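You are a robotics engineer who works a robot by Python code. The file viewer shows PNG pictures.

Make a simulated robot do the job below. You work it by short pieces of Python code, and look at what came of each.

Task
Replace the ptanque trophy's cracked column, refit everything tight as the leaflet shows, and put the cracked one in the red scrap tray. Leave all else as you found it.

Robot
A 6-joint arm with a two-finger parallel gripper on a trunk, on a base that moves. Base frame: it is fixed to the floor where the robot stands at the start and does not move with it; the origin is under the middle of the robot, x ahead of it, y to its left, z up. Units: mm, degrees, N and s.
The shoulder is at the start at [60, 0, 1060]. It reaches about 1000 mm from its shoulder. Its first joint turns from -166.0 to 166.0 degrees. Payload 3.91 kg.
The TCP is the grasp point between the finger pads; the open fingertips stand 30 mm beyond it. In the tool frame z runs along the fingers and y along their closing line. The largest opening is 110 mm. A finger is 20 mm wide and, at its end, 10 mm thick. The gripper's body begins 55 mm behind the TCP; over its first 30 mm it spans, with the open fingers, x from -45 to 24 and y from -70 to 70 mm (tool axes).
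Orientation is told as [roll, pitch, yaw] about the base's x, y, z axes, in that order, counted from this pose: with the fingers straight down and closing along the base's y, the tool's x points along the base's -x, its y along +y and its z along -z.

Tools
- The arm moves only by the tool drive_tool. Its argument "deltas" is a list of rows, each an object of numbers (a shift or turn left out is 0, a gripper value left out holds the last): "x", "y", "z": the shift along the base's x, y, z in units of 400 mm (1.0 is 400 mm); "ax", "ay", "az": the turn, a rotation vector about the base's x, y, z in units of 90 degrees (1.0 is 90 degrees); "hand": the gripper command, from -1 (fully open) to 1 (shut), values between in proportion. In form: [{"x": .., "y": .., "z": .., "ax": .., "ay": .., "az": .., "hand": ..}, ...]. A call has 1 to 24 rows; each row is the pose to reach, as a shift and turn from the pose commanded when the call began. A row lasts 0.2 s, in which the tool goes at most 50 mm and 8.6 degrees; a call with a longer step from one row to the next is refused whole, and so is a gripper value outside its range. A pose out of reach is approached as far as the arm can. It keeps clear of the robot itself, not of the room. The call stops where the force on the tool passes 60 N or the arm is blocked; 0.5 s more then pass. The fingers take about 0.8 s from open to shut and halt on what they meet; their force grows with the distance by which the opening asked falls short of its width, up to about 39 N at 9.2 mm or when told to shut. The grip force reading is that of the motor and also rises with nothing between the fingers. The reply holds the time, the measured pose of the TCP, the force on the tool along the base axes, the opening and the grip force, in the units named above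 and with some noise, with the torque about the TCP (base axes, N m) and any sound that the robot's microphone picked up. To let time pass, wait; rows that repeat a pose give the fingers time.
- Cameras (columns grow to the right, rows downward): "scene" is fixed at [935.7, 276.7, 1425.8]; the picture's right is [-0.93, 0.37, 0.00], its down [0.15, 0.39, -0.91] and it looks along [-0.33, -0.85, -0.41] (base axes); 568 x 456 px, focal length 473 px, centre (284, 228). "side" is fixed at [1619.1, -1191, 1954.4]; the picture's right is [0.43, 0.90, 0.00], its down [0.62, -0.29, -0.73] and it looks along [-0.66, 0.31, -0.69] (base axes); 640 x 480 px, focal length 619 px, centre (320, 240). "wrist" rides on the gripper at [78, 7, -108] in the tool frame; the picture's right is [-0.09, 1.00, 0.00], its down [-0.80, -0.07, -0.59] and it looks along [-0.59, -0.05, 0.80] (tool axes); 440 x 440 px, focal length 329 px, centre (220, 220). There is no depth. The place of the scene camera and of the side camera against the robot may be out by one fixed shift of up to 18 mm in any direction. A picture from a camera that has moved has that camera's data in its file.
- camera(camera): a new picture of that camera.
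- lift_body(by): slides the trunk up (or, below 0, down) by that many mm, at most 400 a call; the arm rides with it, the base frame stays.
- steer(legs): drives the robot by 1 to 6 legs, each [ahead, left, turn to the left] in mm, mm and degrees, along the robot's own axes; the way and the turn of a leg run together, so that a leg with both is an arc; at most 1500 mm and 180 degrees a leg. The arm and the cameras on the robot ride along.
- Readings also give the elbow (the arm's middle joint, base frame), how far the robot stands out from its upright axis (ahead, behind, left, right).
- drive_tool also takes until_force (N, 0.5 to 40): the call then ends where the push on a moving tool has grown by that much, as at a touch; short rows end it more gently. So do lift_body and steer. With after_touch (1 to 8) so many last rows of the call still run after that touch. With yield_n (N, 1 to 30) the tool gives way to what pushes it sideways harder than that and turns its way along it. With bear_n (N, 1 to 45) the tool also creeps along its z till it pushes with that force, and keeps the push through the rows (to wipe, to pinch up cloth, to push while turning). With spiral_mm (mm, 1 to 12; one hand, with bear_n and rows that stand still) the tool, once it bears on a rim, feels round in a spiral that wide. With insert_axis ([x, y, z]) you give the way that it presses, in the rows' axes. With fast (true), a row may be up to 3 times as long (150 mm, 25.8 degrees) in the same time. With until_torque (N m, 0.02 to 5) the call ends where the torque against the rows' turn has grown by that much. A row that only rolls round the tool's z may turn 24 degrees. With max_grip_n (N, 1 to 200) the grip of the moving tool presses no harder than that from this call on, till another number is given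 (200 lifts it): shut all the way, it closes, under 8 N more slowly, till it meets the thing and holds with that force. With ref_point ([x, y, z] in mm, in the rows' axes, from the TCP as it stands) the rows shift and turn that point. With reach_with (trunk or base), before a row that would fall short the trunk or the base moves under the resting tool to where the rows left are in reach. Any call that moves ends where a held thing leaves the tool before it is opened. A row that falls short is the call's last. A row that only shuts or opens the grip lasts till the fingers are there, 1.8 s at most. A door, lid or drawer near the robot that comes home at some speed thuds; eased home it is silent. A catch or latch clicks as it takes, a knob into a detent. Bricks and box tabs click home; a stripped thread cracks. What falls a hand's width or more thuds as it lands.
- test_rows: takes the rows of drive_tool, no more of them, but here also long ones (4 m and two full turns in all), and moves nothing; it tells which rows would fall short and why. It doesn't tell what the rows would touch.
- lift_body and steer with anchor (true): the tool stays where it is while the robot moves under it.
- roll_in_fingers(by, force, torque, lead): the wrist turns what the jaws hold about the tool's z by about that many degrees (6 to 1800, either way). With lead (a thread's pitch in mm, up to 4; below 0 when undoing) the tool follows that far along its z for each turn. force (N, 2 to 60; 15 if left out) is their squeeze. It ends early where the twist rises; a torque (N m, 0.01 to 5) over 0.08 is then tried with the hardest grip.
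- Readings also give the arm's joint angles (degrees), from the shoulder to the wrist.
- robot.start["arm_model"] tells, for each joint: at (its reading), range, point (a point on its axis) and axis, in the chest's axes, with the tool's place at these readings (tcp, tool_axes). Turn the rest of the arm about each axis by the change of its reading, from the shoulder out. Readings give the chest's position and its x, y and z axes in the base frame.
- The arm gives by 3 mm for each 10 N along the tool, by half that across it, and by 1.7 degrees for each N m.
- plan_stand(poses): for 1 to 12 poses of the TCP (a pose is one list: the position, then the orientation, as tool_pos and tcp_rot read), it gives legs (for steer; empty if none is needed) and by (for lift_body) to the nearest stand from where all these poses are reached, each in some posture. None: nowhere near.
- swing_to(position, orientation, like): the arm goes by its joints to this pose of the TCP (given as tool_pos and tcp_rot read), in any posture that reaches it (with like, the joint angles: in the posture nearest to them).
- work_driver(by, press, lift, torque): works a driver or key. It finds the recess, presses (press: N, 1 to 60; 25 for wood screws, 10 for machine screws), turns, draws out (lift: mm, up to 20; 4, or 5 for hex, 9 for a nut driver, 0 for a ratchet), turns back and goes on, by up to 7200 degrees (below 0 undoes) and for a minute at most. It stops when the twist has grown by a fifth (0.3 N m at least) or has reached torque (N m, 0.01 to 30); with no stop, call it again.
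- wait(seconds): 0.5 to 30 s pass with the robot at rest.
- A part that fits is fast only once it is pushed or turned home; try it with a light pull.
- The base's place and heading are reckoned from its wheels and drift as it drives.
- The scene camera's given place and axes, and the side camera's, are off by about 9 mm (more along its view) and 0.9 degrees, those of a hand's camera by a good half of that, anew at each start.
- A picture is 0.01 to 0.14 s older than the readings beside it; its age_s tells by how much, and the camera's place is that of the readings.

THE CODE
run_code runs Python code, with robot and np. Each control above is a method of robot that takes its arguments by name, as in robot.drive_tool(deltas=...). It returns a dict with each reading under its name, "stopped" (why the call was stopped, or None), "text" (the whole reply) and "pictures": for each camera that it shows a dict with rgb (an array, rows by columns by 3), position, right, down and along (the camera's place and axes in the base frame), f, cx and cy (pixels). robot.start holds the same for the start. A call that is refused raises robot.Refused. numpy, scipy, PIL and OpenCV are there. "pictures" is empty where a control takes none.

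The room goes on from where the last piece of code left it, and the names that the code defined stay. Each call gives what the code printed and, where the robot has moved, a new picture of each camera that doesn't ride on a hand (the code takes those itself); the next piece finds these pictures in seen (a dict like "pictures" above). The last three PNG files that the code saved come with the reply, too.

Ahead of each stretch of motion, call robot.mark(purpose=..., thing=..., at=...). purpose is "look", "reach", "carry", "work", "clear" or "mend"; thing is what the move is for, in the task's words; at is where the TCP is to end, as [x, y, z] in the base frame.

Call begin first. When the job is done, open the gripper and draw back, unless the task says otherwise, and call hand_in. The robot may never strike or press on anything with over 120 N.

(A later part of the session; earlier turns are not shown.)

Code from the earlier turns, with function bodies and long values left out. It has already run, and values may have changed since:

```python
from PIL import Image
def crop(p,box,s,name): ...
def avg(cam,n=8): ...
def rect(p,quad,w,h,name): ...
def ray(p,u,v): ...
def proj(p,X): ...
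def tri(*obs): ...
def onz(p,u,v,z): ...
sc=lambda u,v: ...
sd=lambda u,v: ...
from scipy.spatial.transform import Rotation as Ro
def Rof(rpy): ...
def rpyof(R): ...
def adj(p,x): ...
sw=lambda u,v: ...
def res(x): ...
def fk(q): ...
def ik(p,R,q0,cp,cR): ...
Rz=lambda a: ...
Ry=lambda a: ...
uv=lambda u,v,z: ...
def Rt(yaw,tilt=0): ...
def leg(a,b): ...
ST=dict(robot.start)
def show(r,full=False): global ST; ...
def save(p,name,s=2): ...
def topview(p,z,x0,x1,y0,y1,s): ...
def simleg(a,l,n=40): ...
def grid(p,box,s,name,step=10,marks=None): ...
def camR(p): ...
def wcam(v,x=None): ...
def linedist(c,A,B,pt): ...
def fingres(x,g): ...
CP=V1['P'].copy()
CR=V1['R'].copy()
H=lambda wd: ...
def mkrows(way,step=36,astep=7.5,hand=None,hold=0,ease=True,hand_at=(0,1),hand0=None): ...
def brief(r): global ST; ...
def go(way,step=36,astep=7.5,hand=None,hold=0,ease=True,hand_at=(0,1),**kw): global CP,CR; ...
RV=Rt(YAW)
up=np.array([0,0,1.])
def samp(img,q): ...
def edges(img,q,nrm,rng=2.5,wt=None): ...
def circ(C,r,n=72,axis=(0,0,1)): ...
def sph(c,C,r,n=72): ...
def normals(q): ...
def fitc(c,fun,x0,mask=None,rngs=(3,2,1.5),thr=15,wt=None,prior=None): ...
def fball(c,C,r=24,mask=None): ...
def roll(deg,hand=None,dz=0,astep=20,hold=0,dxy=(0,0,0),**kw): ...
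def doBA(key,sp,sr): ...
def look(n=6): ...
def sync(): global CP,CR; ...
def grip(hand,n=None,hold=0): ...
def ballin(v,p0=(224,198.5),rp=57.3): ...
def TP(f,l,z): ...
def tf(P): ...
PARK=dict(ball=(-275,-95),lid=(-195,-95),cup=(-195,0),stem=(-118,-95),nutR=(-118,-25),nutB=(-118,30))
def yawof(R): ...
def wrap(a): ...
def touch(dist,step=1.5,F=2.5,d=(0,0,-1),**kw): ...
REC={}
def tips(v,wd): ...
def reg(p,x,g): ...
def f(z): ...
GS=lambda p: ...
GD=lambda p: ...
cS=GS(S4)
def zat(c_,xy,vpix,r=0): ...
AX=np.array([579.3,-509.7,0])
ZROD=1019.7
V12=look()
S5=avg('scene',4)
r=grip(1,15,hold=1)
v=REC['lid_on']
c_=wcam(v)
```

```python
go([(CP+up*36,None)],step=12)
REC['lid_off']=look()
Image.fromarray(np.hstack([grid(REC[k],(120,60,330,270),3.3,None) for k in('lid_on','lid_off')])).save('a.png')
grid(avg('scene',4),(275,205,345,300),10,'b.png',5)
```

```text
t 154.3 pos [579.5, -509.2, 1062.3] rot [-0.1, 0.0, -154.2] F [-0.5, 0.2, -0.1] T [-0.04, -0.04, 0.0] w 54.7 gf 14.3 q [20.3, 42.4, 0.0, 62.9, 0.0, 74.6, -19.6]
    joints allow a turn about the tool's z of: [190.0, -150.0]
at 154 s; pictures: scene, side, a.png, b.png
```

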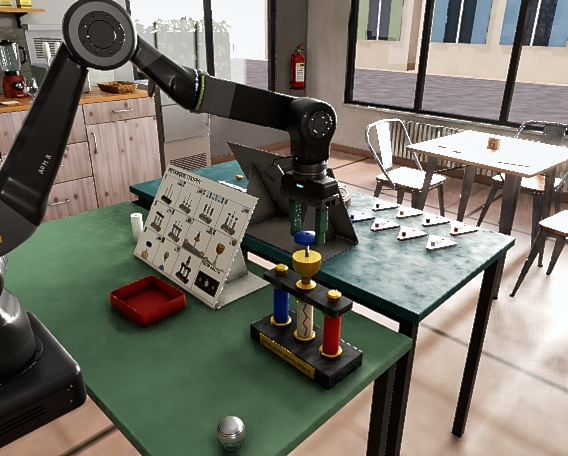

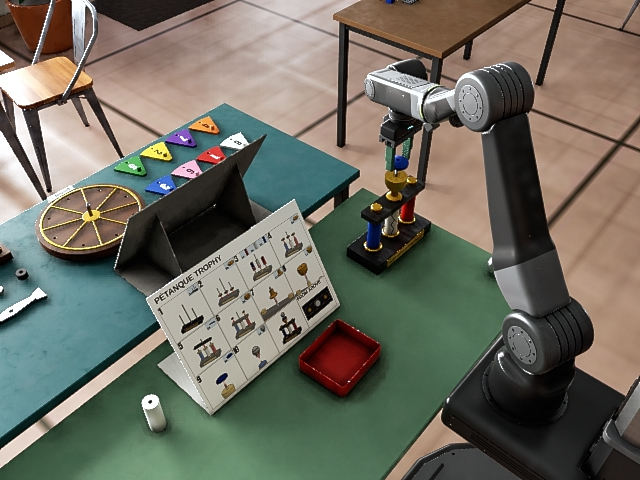

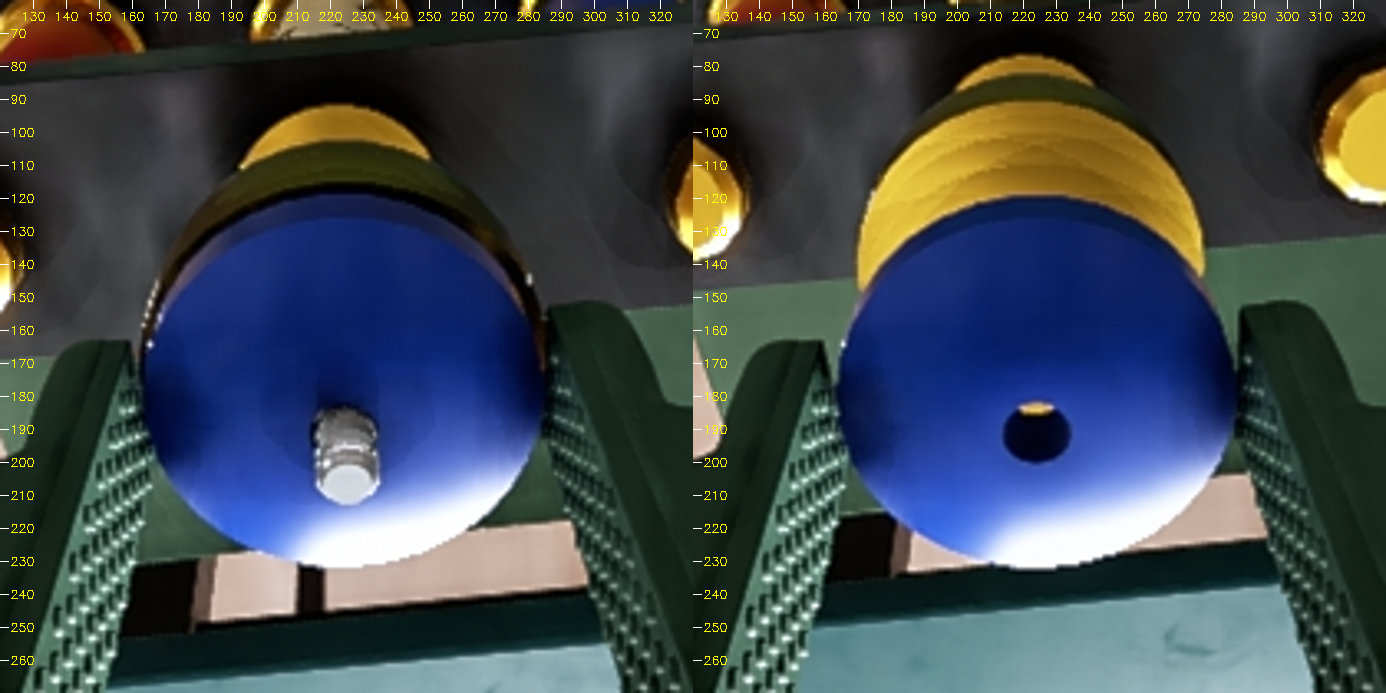

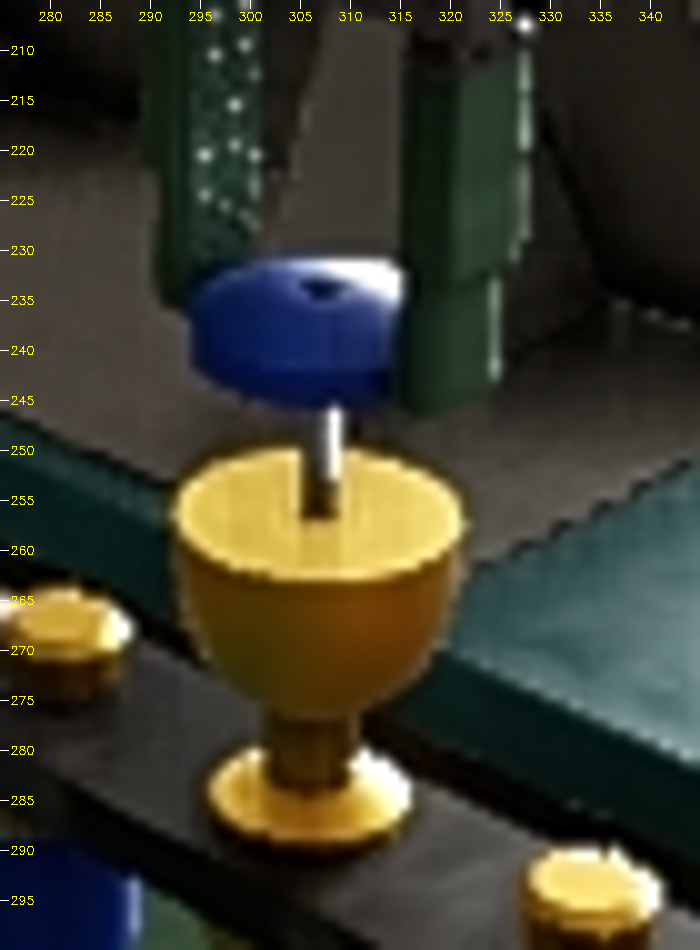

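```python
def park(name,zc,wopen,R=None,via=None,over=7):
    R=CR if R is None else R;f_,l_=PARK[name]
    way=[(TP(-70,l_*.35,CP[2]) if via is None else via,R),(TP(f_,l_,zc+70),R),(TP(f_,l_,zc+over),R)]
    go(way)
    r=touch(over+7,1.5,2.5)
    REC[name+'_down']=look(4)
    return r
def release(name,wopen):
    robot.mark(purpose='clear',thing=name,at=(CP+up*40).tolist())
    grip(H(wopen))
r=park('lid',792.6,68,RV)
if r['stopped'] and abs(r['tool_pos'][2]-792.6)<3.5:
    release("trophy's blue lid",70);REC['lid_park']=look(4)
    robot.mark(purpose='reach',thing="trophy's cup",at=TP(0,0,1005).tolist())
    go([(CP+up*60,None),(TP(-120,-45,1060),RV),(TP(-20,-5,1068),RV),(TP(0,0,1045),RV)],hand=H(74),hand_at=(.3,1))
    V13=look();c_=wcam(V13)
    Image.fromarray(np.hstack([grid(REC['lid_park'],(120,60,330,270),3.3,None),grid(V13,(120,60,330,270),3.3,None,marks=np.r_[proj(c_,circ(TP(0,0,993.5),29,36)),proj(c_,circ(TP(0,0,ZROD),3,12))])])).save('a.png')
```

```text
t 157.1 pos [714.6, -340.0, 800.1] rot [-0.1, -0.1, -154.2] F [-0.6, -0.2, 0.1] T [0.01, 0.0, 0.03] w 54.7 gf 13.8 q [39.2, 56.7, 0.0, 91.1, 0.0, 32.1, -38.5]
    joints allow a turn about the tool's z of: [210.0, -130.0]
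t 159.4 pos [715.8, -338.7, 790.6] rot [-0.1, 0.0, -154.2] F [0.8, -0.6, 0.2] T [0.0, 0.0, -0.01] w 54.7 gf 14.0 q [39.4, 58.0, 0.0, 90.7, 0.1, 31.2, -38.7]
    joints allow a turn about the tool's z of: [210.0, -130.0] | stopped in row 9: the force on the tool changed by as much as was asked; the commanded pose now lies on the row's line, as far along as the tool got
t 159.9 pos [715.6, -338.6, 790.7] rot [0.0, 0.0, -154.2] F [1.1, -0.7, -0.6] T [0.02, 0.02, -0.03] w 69.8 gf 0.0 q [39.4, 58.0, 0.0, 90.6, 0.1, 31.4, -38.7]
    mean force: [-0.14, 0.05, -0.32] | joints allow a turn about the tool's z of: [210.0, -130.0]
t 163.0 pos [577.8, -509.4, 1046.7] rot [-0.1, 0.0, -154.2] F [0.6, -0.2, 0.1] T [0.01, -0.02, 0.02] w 73.8 gf 0.0 q [20.3, 43.5, 0.0, 63.7, 0.0, 72.8, -19.5]
    joints allow a turn about the tool's z of: [190.0, -150.0]
at 163 s; pictures: scene, side, a.png
```

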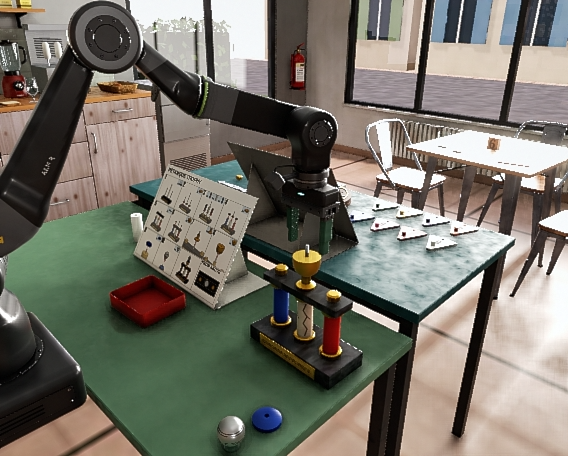

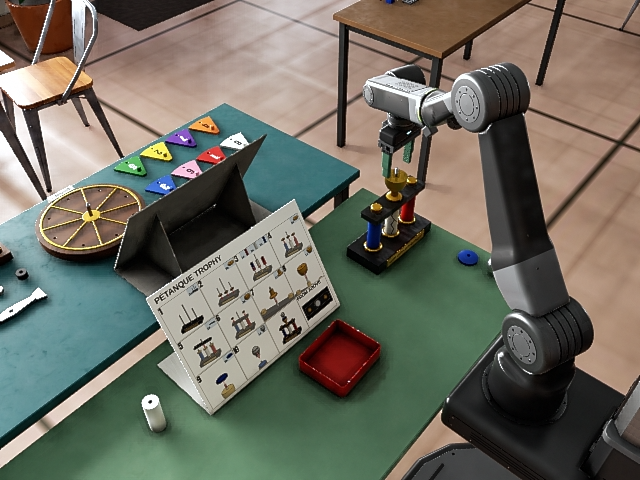

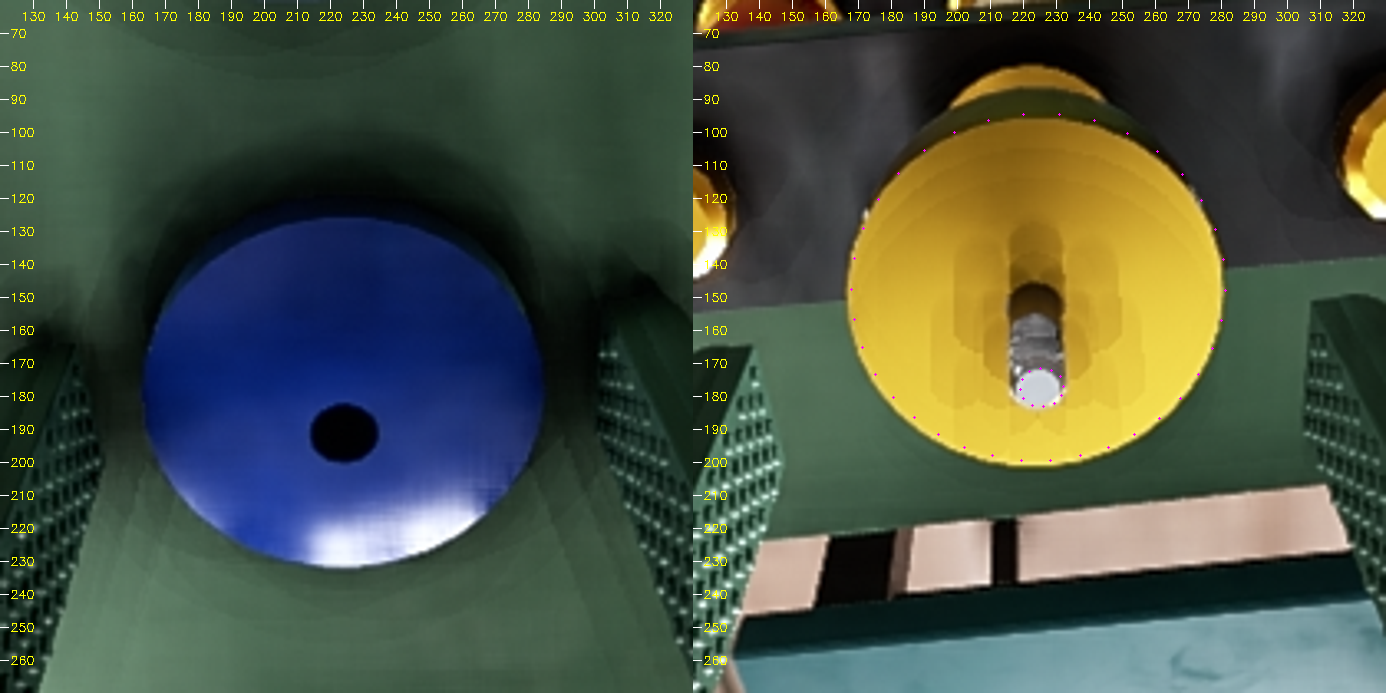

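```python
ZT=758.8
def half():
    global CP,CR
    P_=np.array(ST['tool_pos'],float);CP=np.r_[(CP[:2]+P_[:2])/2,P_[2]];CR=Ro.from_matrix([CR,Rof(ST['tcp_rot'])]).mean().as_matrix()
half()
go([(TP(0,0,1009),RV)],step=18,hand=H(70))
r=grip(1,20,hold=1);REC['cup_on']=look()
robot.mark(purpose='carry',thing="trophy's cup (set aside on the table)",at=TP(*PARK['cup'],816).tolist())
assert 55<r['grip_width']<60 and np.linalg.norm(r['mean force'])<6
go([(CP+up*78,None)],step=18)
REC['cup_off']=look()
Image.fromarray(np.hstack([grid(REC[k],(120,60,330,270),3.3,None) for k in('cup_on','cup_off')])).save('a.png')
grid(avg('scene',4),(275,195,345,300),10,'b.png',5)
```

```text
t 164.1 pos [579.1, -511.1, 1007.7] rot [0.0, 0.1, -154.7] F [0.5, 0.2, 0.7] T [-0.02, 0.04, -0.01] w 69.6 gf 0.0 q [20.2, 45.9, 0.0, 66.2, 0.0, 67.9, -19.0]
    joints allow a turn about the tool's z of: [190.0, -150.0]
t 165.5 pos [579.3, -510.6, 1008.2] rot [-0.1, 0.0, -154.7] F [0.0, 0.2, 2.2] T [-0.01, 0.0, -0.01] w 59.1 gf 17.0 q [20.2, 45.8, 0.0, 66.3, -0.1, 67.8, -19.0]
    mean force: [0.26, 0.13, 0.87] | joints allow a turn about the tool's z of: [190.0, -150.0]
t 167.1 pos [578.5, -509.5, 1084.6] rot [-0.1, 0.0, -154.7] F [-0.4, 0.5, -0.8] T [0.0, 0.01, 0.0] w 59.1 gf 16.8 q [20.2, 41.5, 0.0, 60.7, 0.0, 77.7, -18.9]
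    joints allow a turn about the tool's z of: [190.0, -150.0]
at 167 s; pictures: scene, side, a.png, b.png
```

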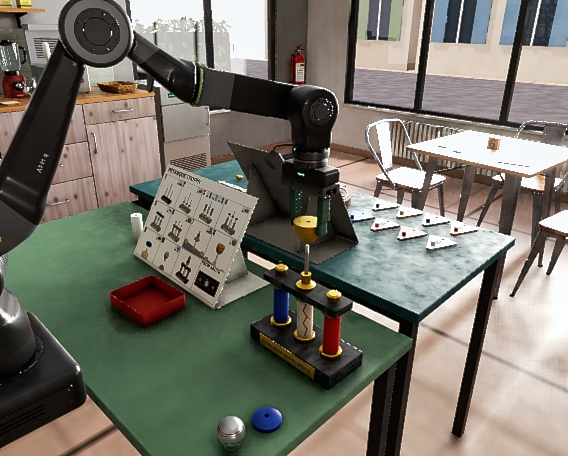

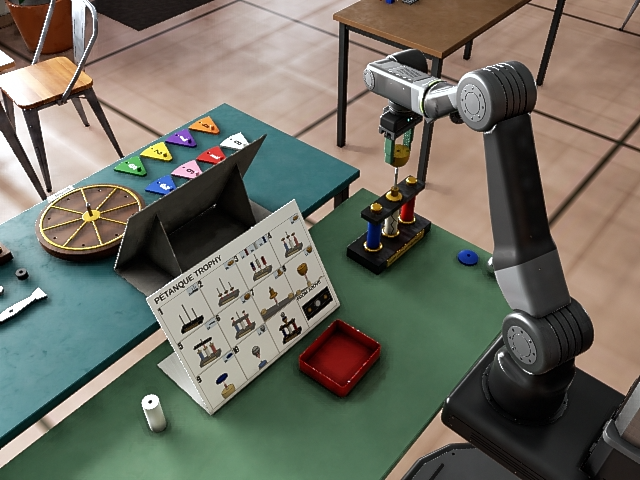

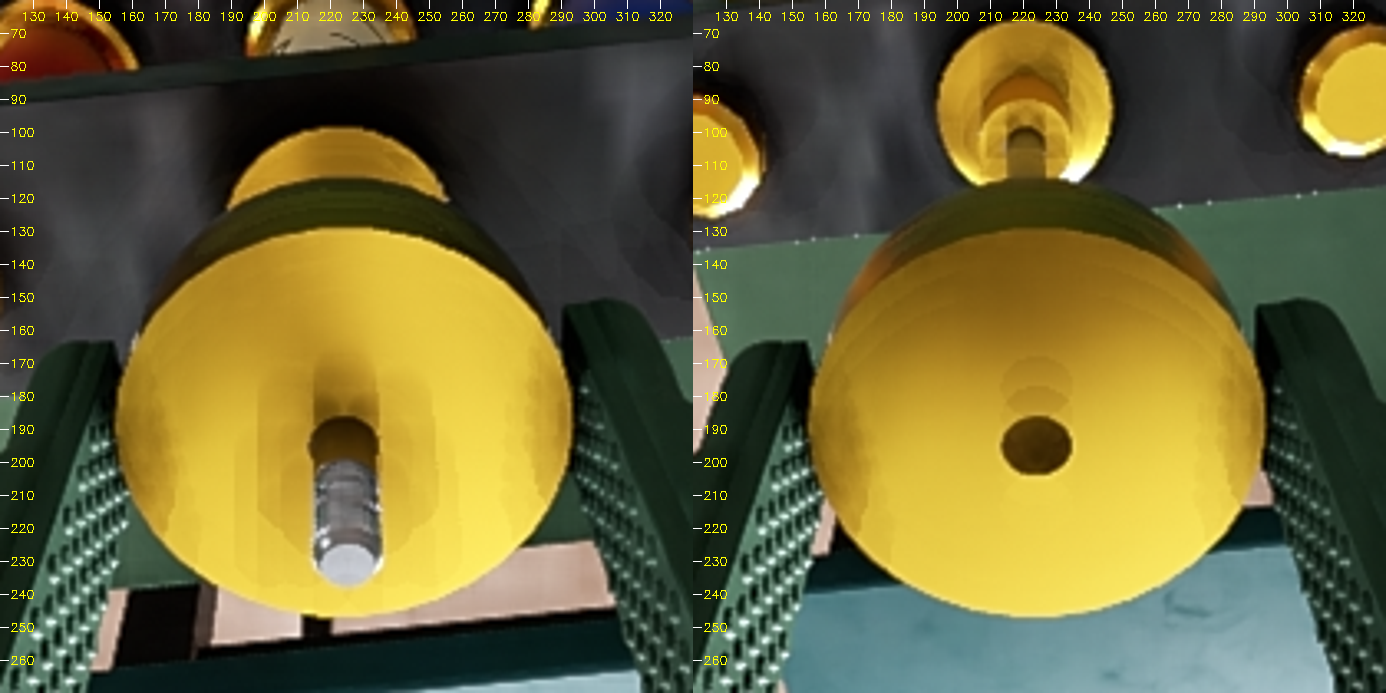

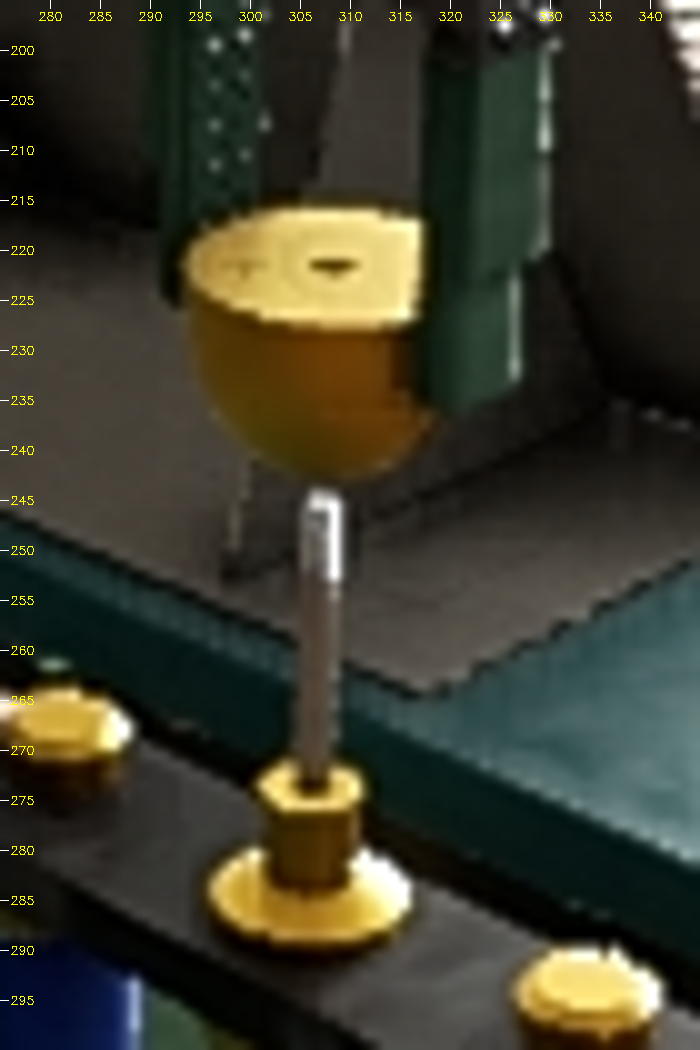

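```python
print(zat(cS,AX.copy(),273.4,0))
r=park('cup',811.5,74,RV,over=8)
if r['stopped'] and abs(r['tool_pos'][2]-811.5)<5:
    release("trophy's cup",74);REC['cup_park']=look(4)
    Image.fromarray(np.hstack([grid(REC[k],(120,60,330,270),3.3,None) for k in('cup_down','cup_park')])).save('a.png')
```

```text
954.7000000000488
t 169.8 pos [756.6, -426.9, 817.4] rot [-0.1, 0.0, -154.7] F [0.5, -0.7, -1.3] T [0.0, -0.02, -0.02] w 59.1 gf 17.5 q [29.1, 51.1, 0.0, 102.6, 0.0, 26.2, -27.8]
    joints allow a turn about the tool's z of: [200.0, -140.0]
t 171.3 pos [755.8, -425.1, 813.8] rot [-0.1, 0.0, -154.7] F [-0.2, -0.1, -0.1] T [0.0, -0.01, 0.04] w 59.1 gf 16.8 q [29.1, 51.9, 0.0, 102.3, 0.0, 25.7, -27.8]
    joints allow a turn about the tool's z of: [200.0, -140.0] | stopped in row 5: the force on the tool changed by as much as was asked; the commanded pose now lies on the row's line, as far along as the tool got
t 172.1 pos [755.6, -425.0, 814.0] rot [0.0, 0.1, -154.7] F [-0.1, -0.4, 0.5] T [0.0, -0.04, -0.01] w 74.4 gf 0.0 q [29.1, 51.9, 0.0, 102.2, 0.0, 25.9, -27.9]
    mean force: [0.0, 0.06, -0.51] | joints allow a turn about the tool's z of: [200.0, -140.0]
at 172 s; pictures: scene, side, a.png
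```

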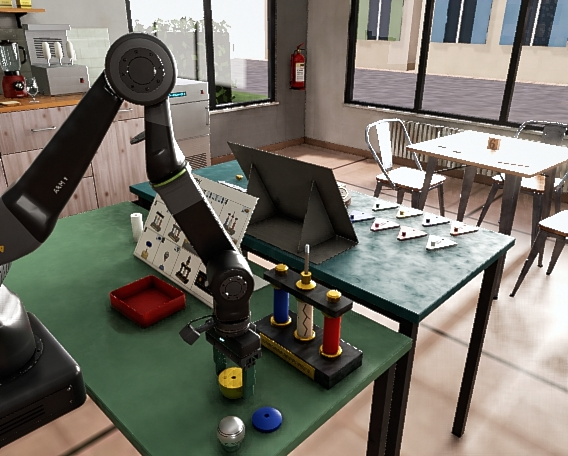

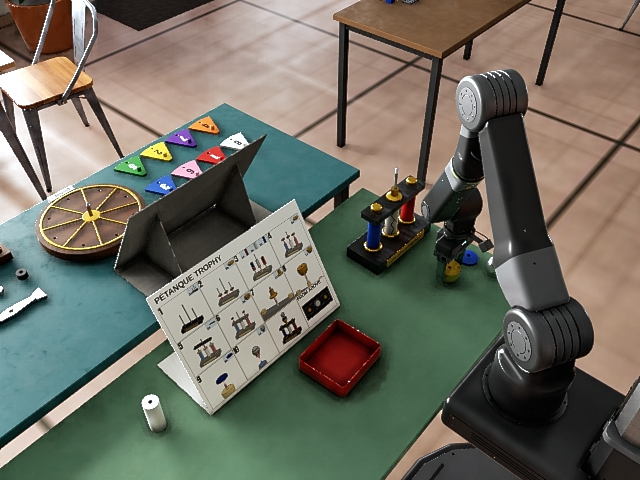

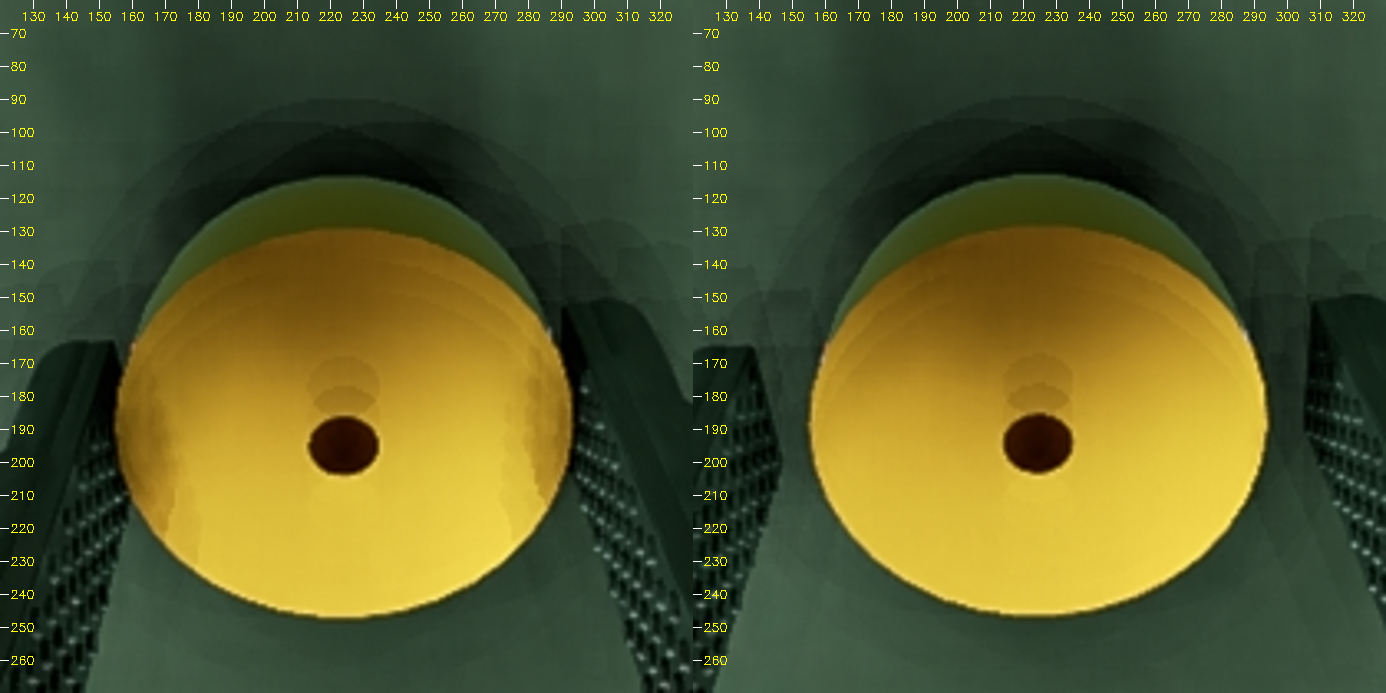

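```python
robot.mark(purpose='reach',thing="trophy's stem",at=TP(0,0,971).tolist())
go([(CP+up*50,None),(TP(-110,0,1055),RV),(TP(-15,0,1068),RV),(TP(0,0,1050),RV),(TP(0,0,985),RV)],hand=H(38),hand_at=(.25,1))
V14=look();c_=wcam(V14)
grid(V14,(120,60,330,290),4.5,'a.png',marks=np.r_[proj(c_,circ(TP(0,0,953.5),10.5,24)),proj(c_,circ(TP(0,0,928.4),20.5,36))])
grid(avg('scene',4),(265,205,355,310),10,'b.png',5)
```

```text
t 175.6 pos [577.5, -511.1, 983.6] rot [0.2, -0.4, -154.6] F [-1.6, 0.6, 0.2] T [-0.02, 0.01, -0.03] w 37.8 gf 0.0 q [20.3, 47.4, 0.0, 67.7, 0.4, 64.5, -19.5]
    joints allow a turn about the tool's z of: [190.0, -150.0]
at 176 s; pictures: scene, side, a.png, b.png
```

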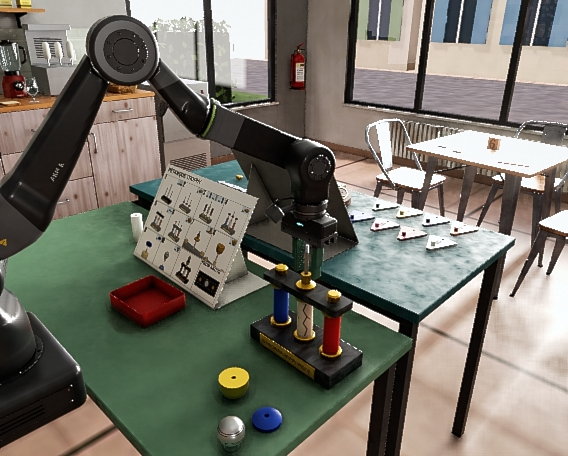

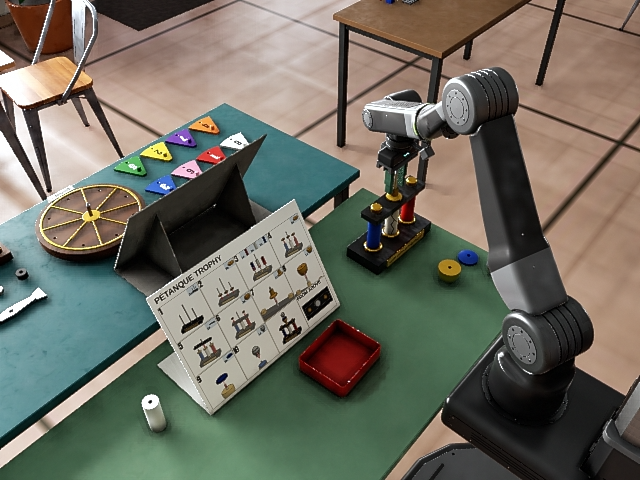

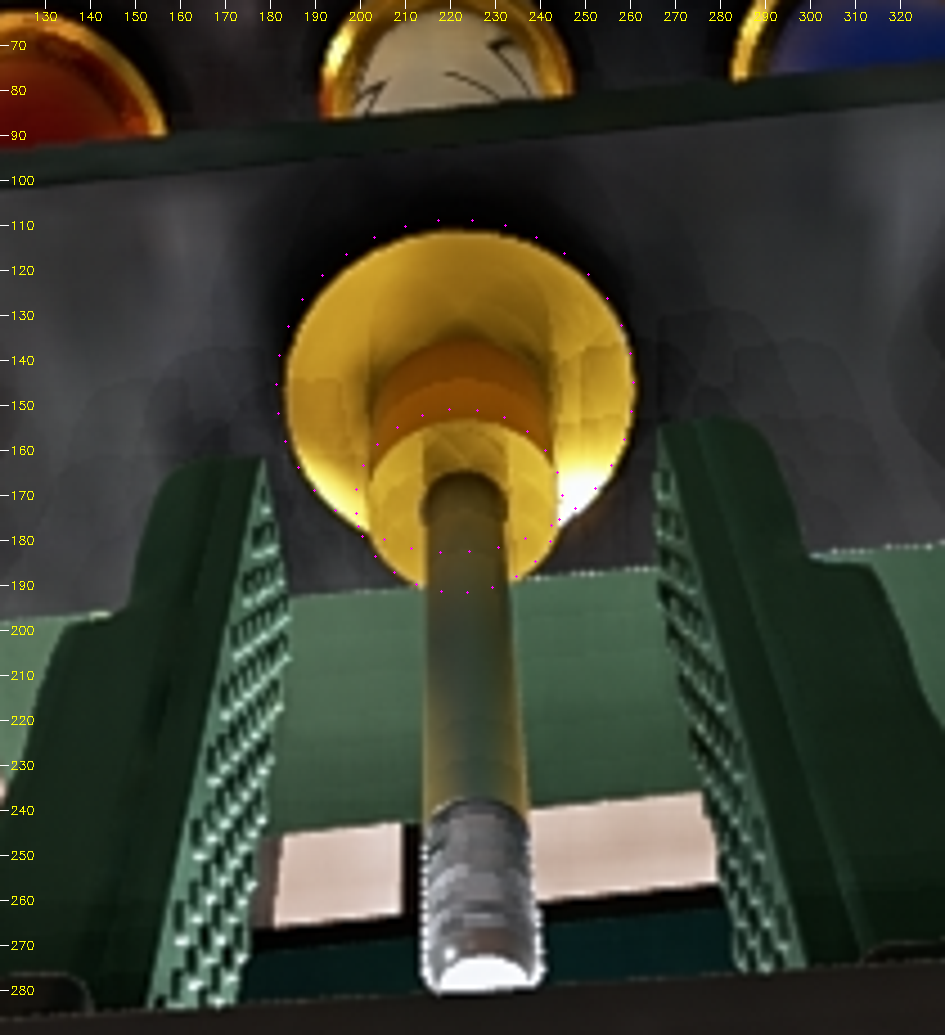

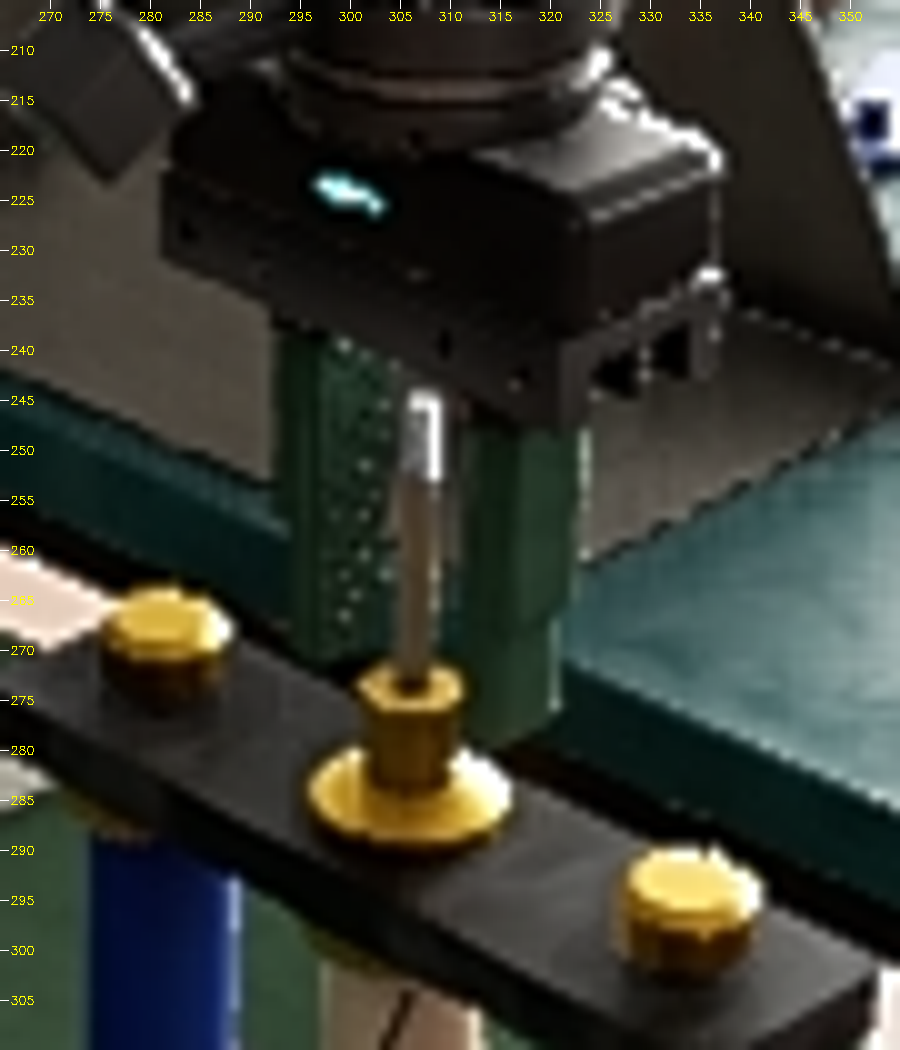

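```python
half()
r=go([(TP(0.3,0,972.5),RV)],step=5,until_force=4)
assert not r['stopped']
r=grip(1,20,hold=1);REC['stem_on']=look()
robot.mark(purpose='carry',thing="trophy's stem (set aside on the table)",at=TP(*PARK['stem'],807).tolist())
assert 15<r['grip_width']<24 and np.linalg.norm(r['mean force'])<6
go([(CP+up*106,None)],step=20)
REC['stem_off']=look()
Image.fromarray(np.hstack([grid(REC[k],(150,60,300,270),4.5,None) for k in('stem_on','stem_off')])).save('a.png')
grid(avg('scene',4),(265,195,355,310),9,'b.png',5)
```

```text
t 176.7 pos [578.4, -508.2, 974.3] rot [0.0, 0.1, -154.4] F [0.2, 0.2, 0.8] T [0.05, 0.01, -0.01] w 37.8 gf 0.0 q [20.2, 48.2, 0.0, 68.1, -0.2, 63.7, -19.2]
    joints allow a turn about the tool's z of: [190.0, -150.0]
t 178.3 pos [578.1, -509.6, 974.8] rot [0.1, 0.3, -154.4] F [-0.5, 0.5, 0.6] T [-0.02, -0.02, 0.03] w 19.7 gf 17.7 q [20.3, 48.4, 0.0, 67.7, 0.0, 64.1, -19.3]
    mean force: [-0.01, -0.08, -0.03] | joints allow a turn about the tool's z of: [190.0, -150.0]
t 180.2 pos [578.5, -509.2, 1079.0] rot [0.1, 0.3, -154.4] F [-0.4, 0.0, 0.1] T [0.0, 0.0, 0.0] w 19.7 gf 18.1 q [20.3, 41.8, 0.0, 61.1, 0.0, 77.3, -19.3]
    joints allow a turn about the tool's z of: [190.0, -150.0]
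at 180 s; pictures: scene, side, a.png, b.png
```

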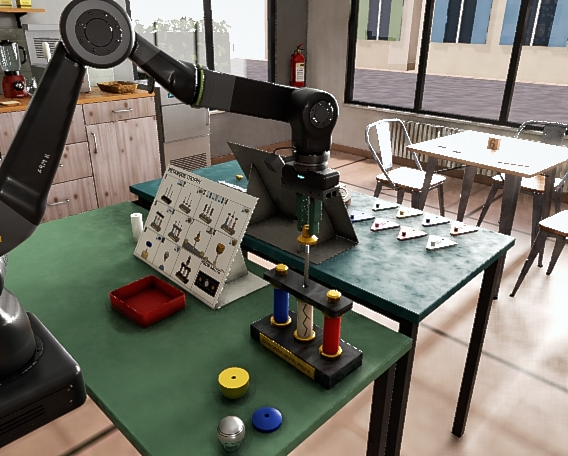

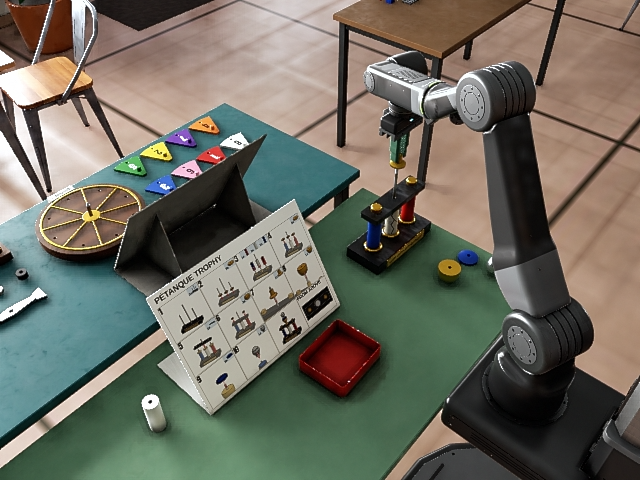

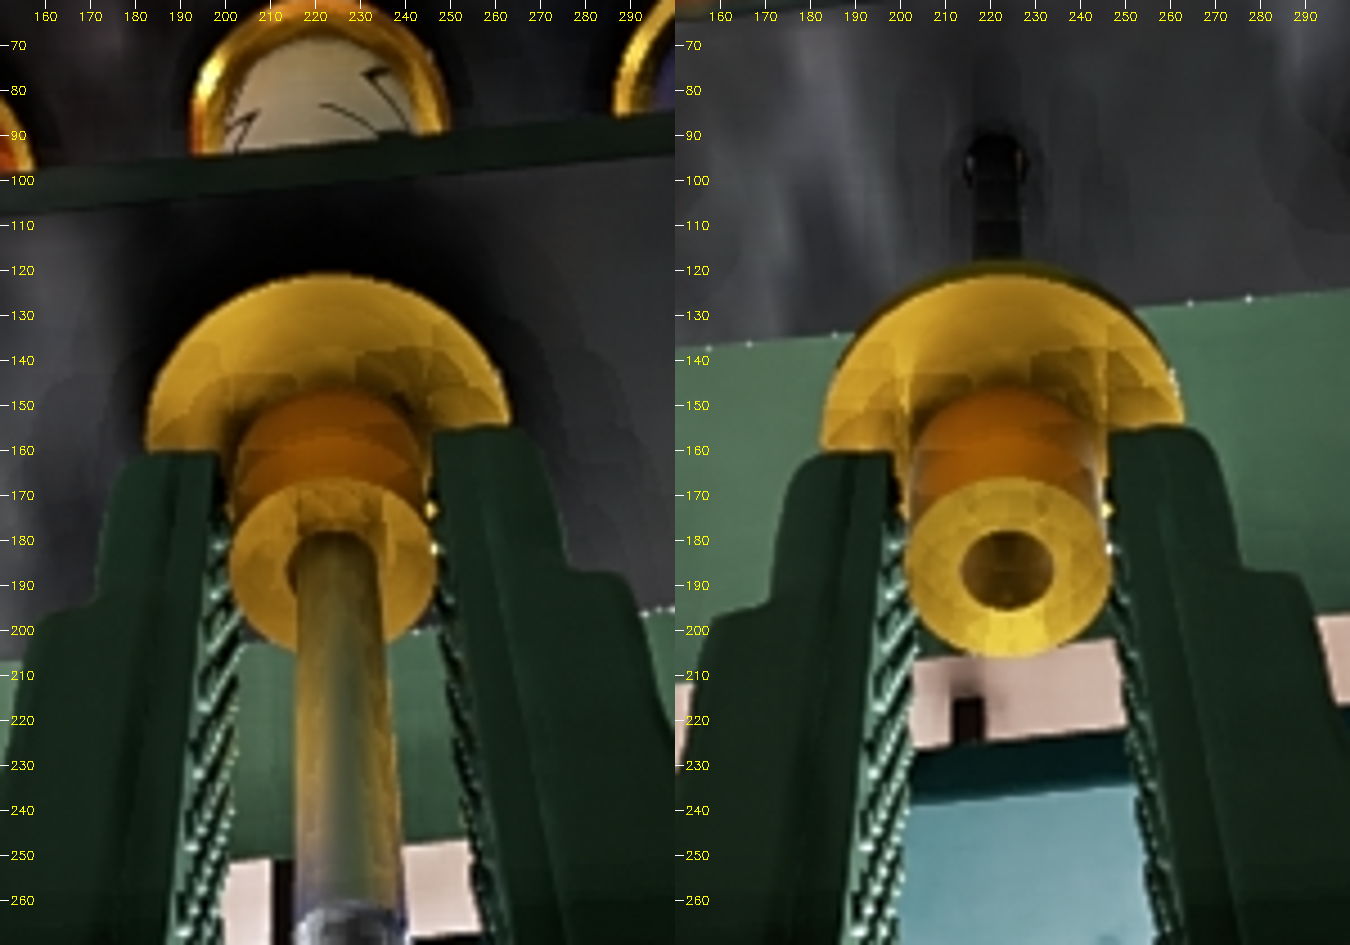

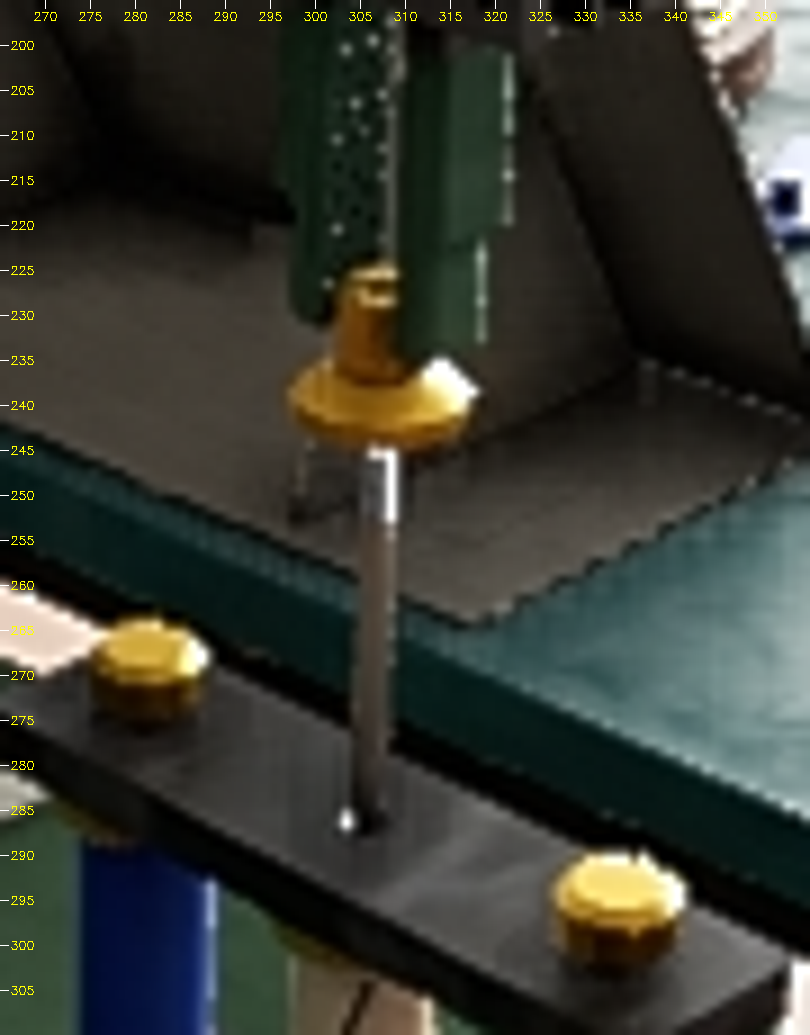

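```python
def toolplane(c_,v,uvp,ax,val):
    o,d=ray(c_,*uvp);o=v['R'].T@(o-v['P']);d=v['R'].T@d;return o+d*(val-o[ax])/d[ax]
for a in [(281.3,231),(321,248)]: print('x=24',toolplane(cS,V14,a,0,24),'z=-55',toolplane(cS,V14,a,2,-55))
print('far corner',toolplane(cS,V14,(337,242),2,-55))
r=park('stem',809.6,40,RV,over=7)
if r['stopped'] and abs(r['tool_pos'][2]-809.6)<5:
    release("trophy's stem",42);REC['stem_park']=look(4)
    Image.fromarray(np.hstack([grid(REC[k],(120,60,330,270),3.3,None) for k in('stem_down','stem_park')])).save('a.png')
    S6=avg('scene',4);v=REC['stem_park']
    box=[[sx,sy,sz] for sx in(-24,24) for sy in(-60,60) for sz in(-55,-105)]
    grid(S6,(220,290,340,420),8,'b.png',5,marks=proj(cS,v['P']+np.array(box)@v['R'].T))
```

```text
x=24 [ 24.    52.86 -56.03] z=-55 [ 22.45  54.52 -55.  ]
x=24 [ 24.   -56.67 -57.24] z=-55 [ 20.6  -53.65 -55.  ]
far corner [-21.54 -57.01 -55.  ]
t 182.9 pos [643.7, -371.4, 816.8] rot [0.1, 0.3, -154.4] F [-0.5, -0.2, -0.1] T [0.05, -0.02, 0.0] w 19.7 gf 18.0 q [34.3, 58.6, 0.0, 80.1, -0.2, 41.5, -33.2]
    joints allow a turn about the tool's z of: [200.0, -140.0]
t 185.0 pos [645.0, -372.5, 808.2] rot [0.1, 0.3, -154.4] F [-0.8, 0.7, 0.3] T [-0.05, 0.04, -0.03] w 19.7 gf 17.5 q [34.2, 59.5, 0.0, 80.1, -0.2, 40.6, -33.1]
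    joints allow a turn about the tool's z of: [200.0, -140.0] | stopped in row 8: the force on the tool changed by as much as was asked; the commanded pose now lies on the row's line, as far along as the tool got
t 185.7 pos [644.9, -372.4, 808.3] rot [0.1, 0.4, -154.4] F [0.1, 0.8, -0.7] T [0.04, -0.03, -0.01] w 41.6 gf 0.1 q [34.2, 59.6, 0.0, 80.0, -0.2, 40.7, -33.1]
    mean force: [-0.05, 0.13, 0.02] | joints allow a turn about the tool's z of: [200.0, -140.0]
at 186 s; pictures: scene, side, a.png, b.png
```

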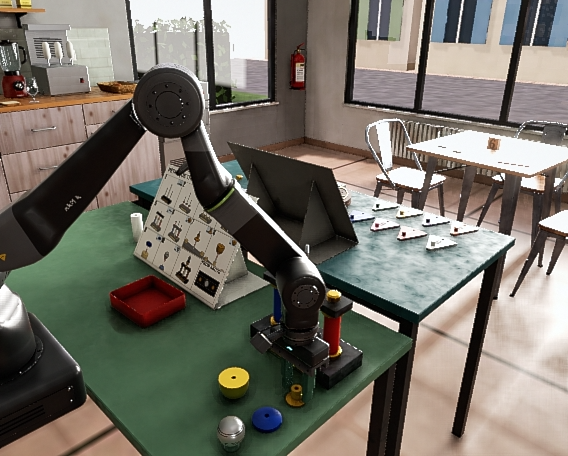

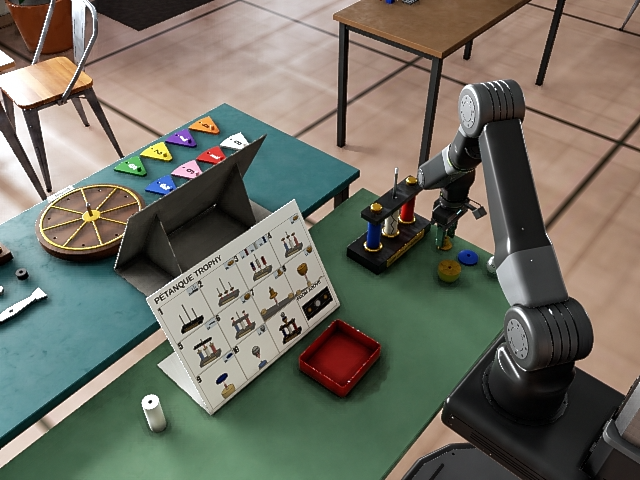

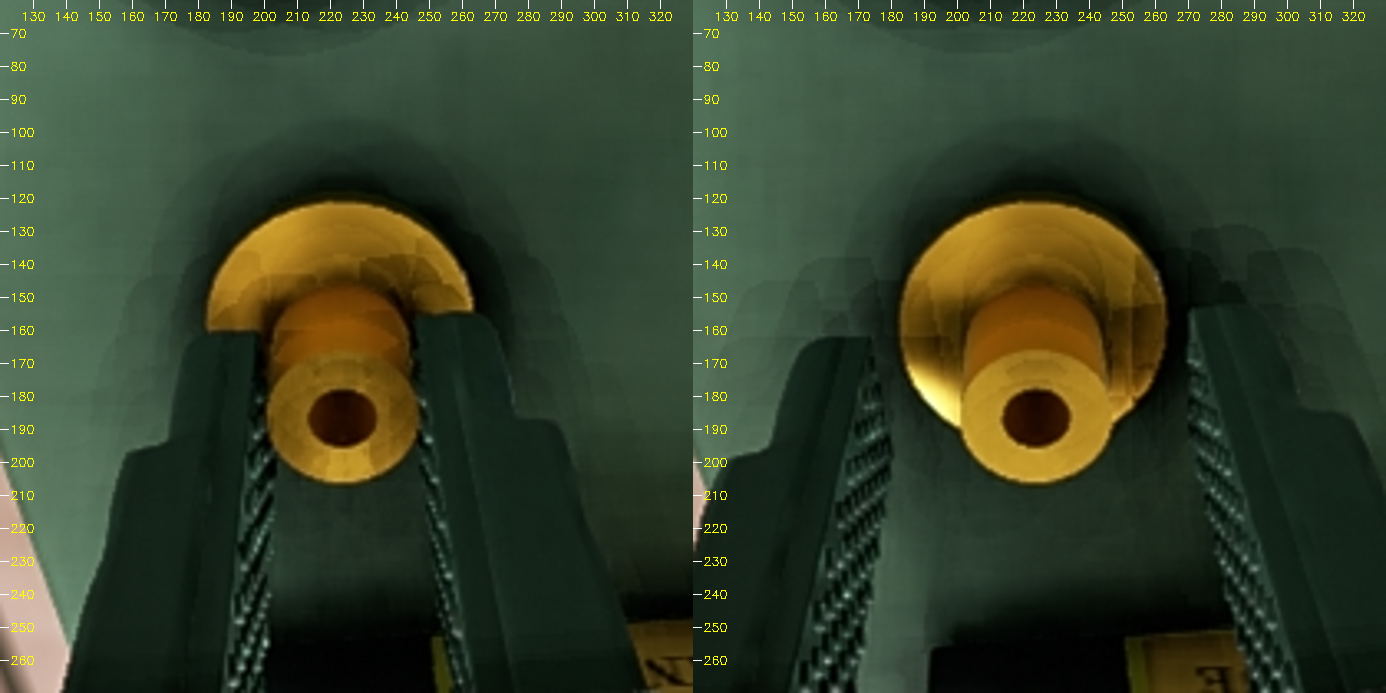

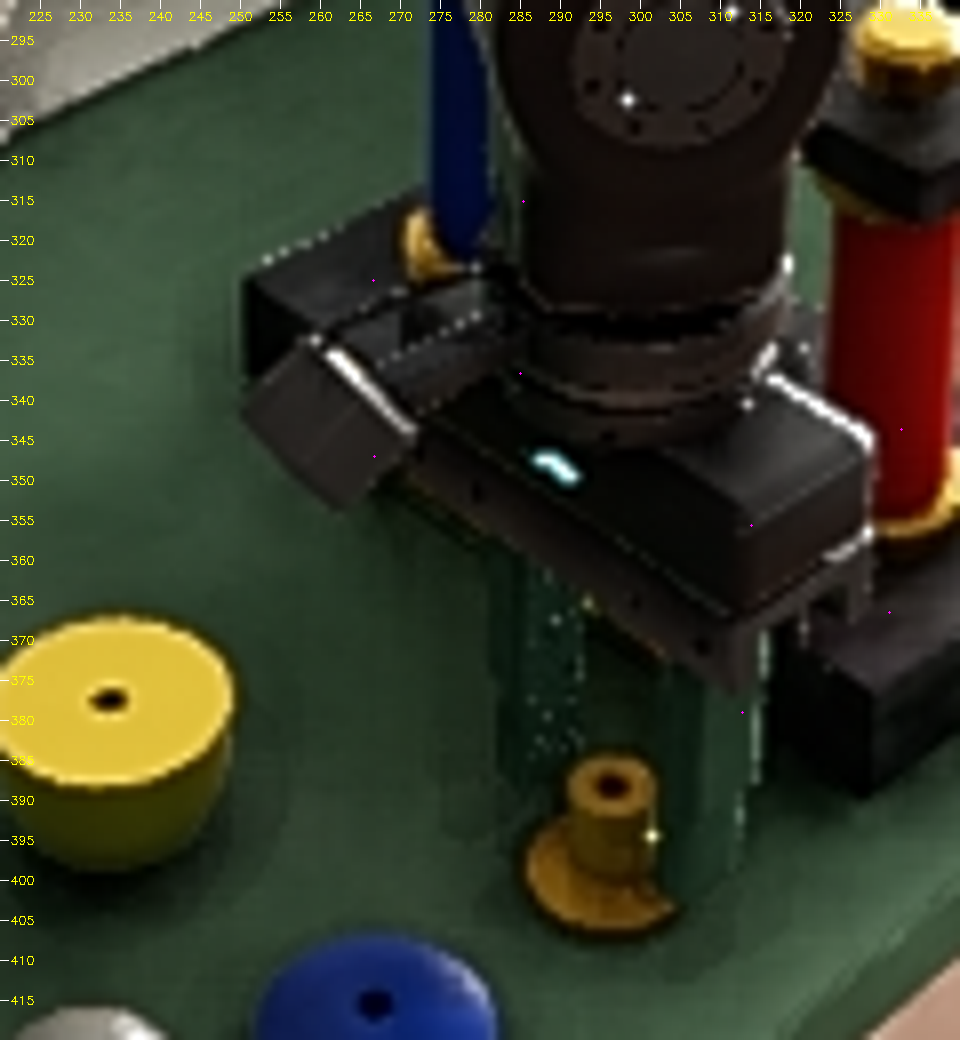

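```python
robot.mark(purpose='reach',thing="cap nut over the red column",at=TP(0,-74.7,958).tolist())
go([(CP+up*45,None),(TP(-95,-88,990),RV),(TP(-12,-76,1005),RV),(TP(0,-74.7,985),RV)],hand=H(44),hand_at=(.25,1))
V15=look();c_=wcam(V15)
def nuttop(v,X0,z=940.,r=10.6):
    c_=wcam(v);x,e,m=fitc(c_,lambda x:circ([x[0],x[1],z],x[2]),[X0[0],X0[1],r],rngs=(2.5,1.5,1.2));return np.array([x[0],x[1],z]),x[2],m,e
X,rr,m,e=nuttop(V15,TP(0,-74.7,940));print(tf(X),rr,m,len(e),'tool',tf(V15['P']))
grid(V15,(140,60,330,260),5,'a.png',marks=e)
```

```text
t 188.1 pos [546.1, -442.0, 984.1] rot [-0.2, 0.2, -154.4] F [0.3, 0.2, 0.3] T [0.02, -0.04, 0.01] w 43.6 gf 0.0 q [26.7, 51.6, 0.0, 59.4, -0.2, 68.9, -25.6]
    joints allow a turn about the tool's z of: [190.0, -140.0]
[  0.6  -75.34 940.  ] 10.62880929879568 0.3361686932655505 71 tool [  0.69 -75.4  984.1 ]
at 188 s; pictures: scene, side, a.png
```

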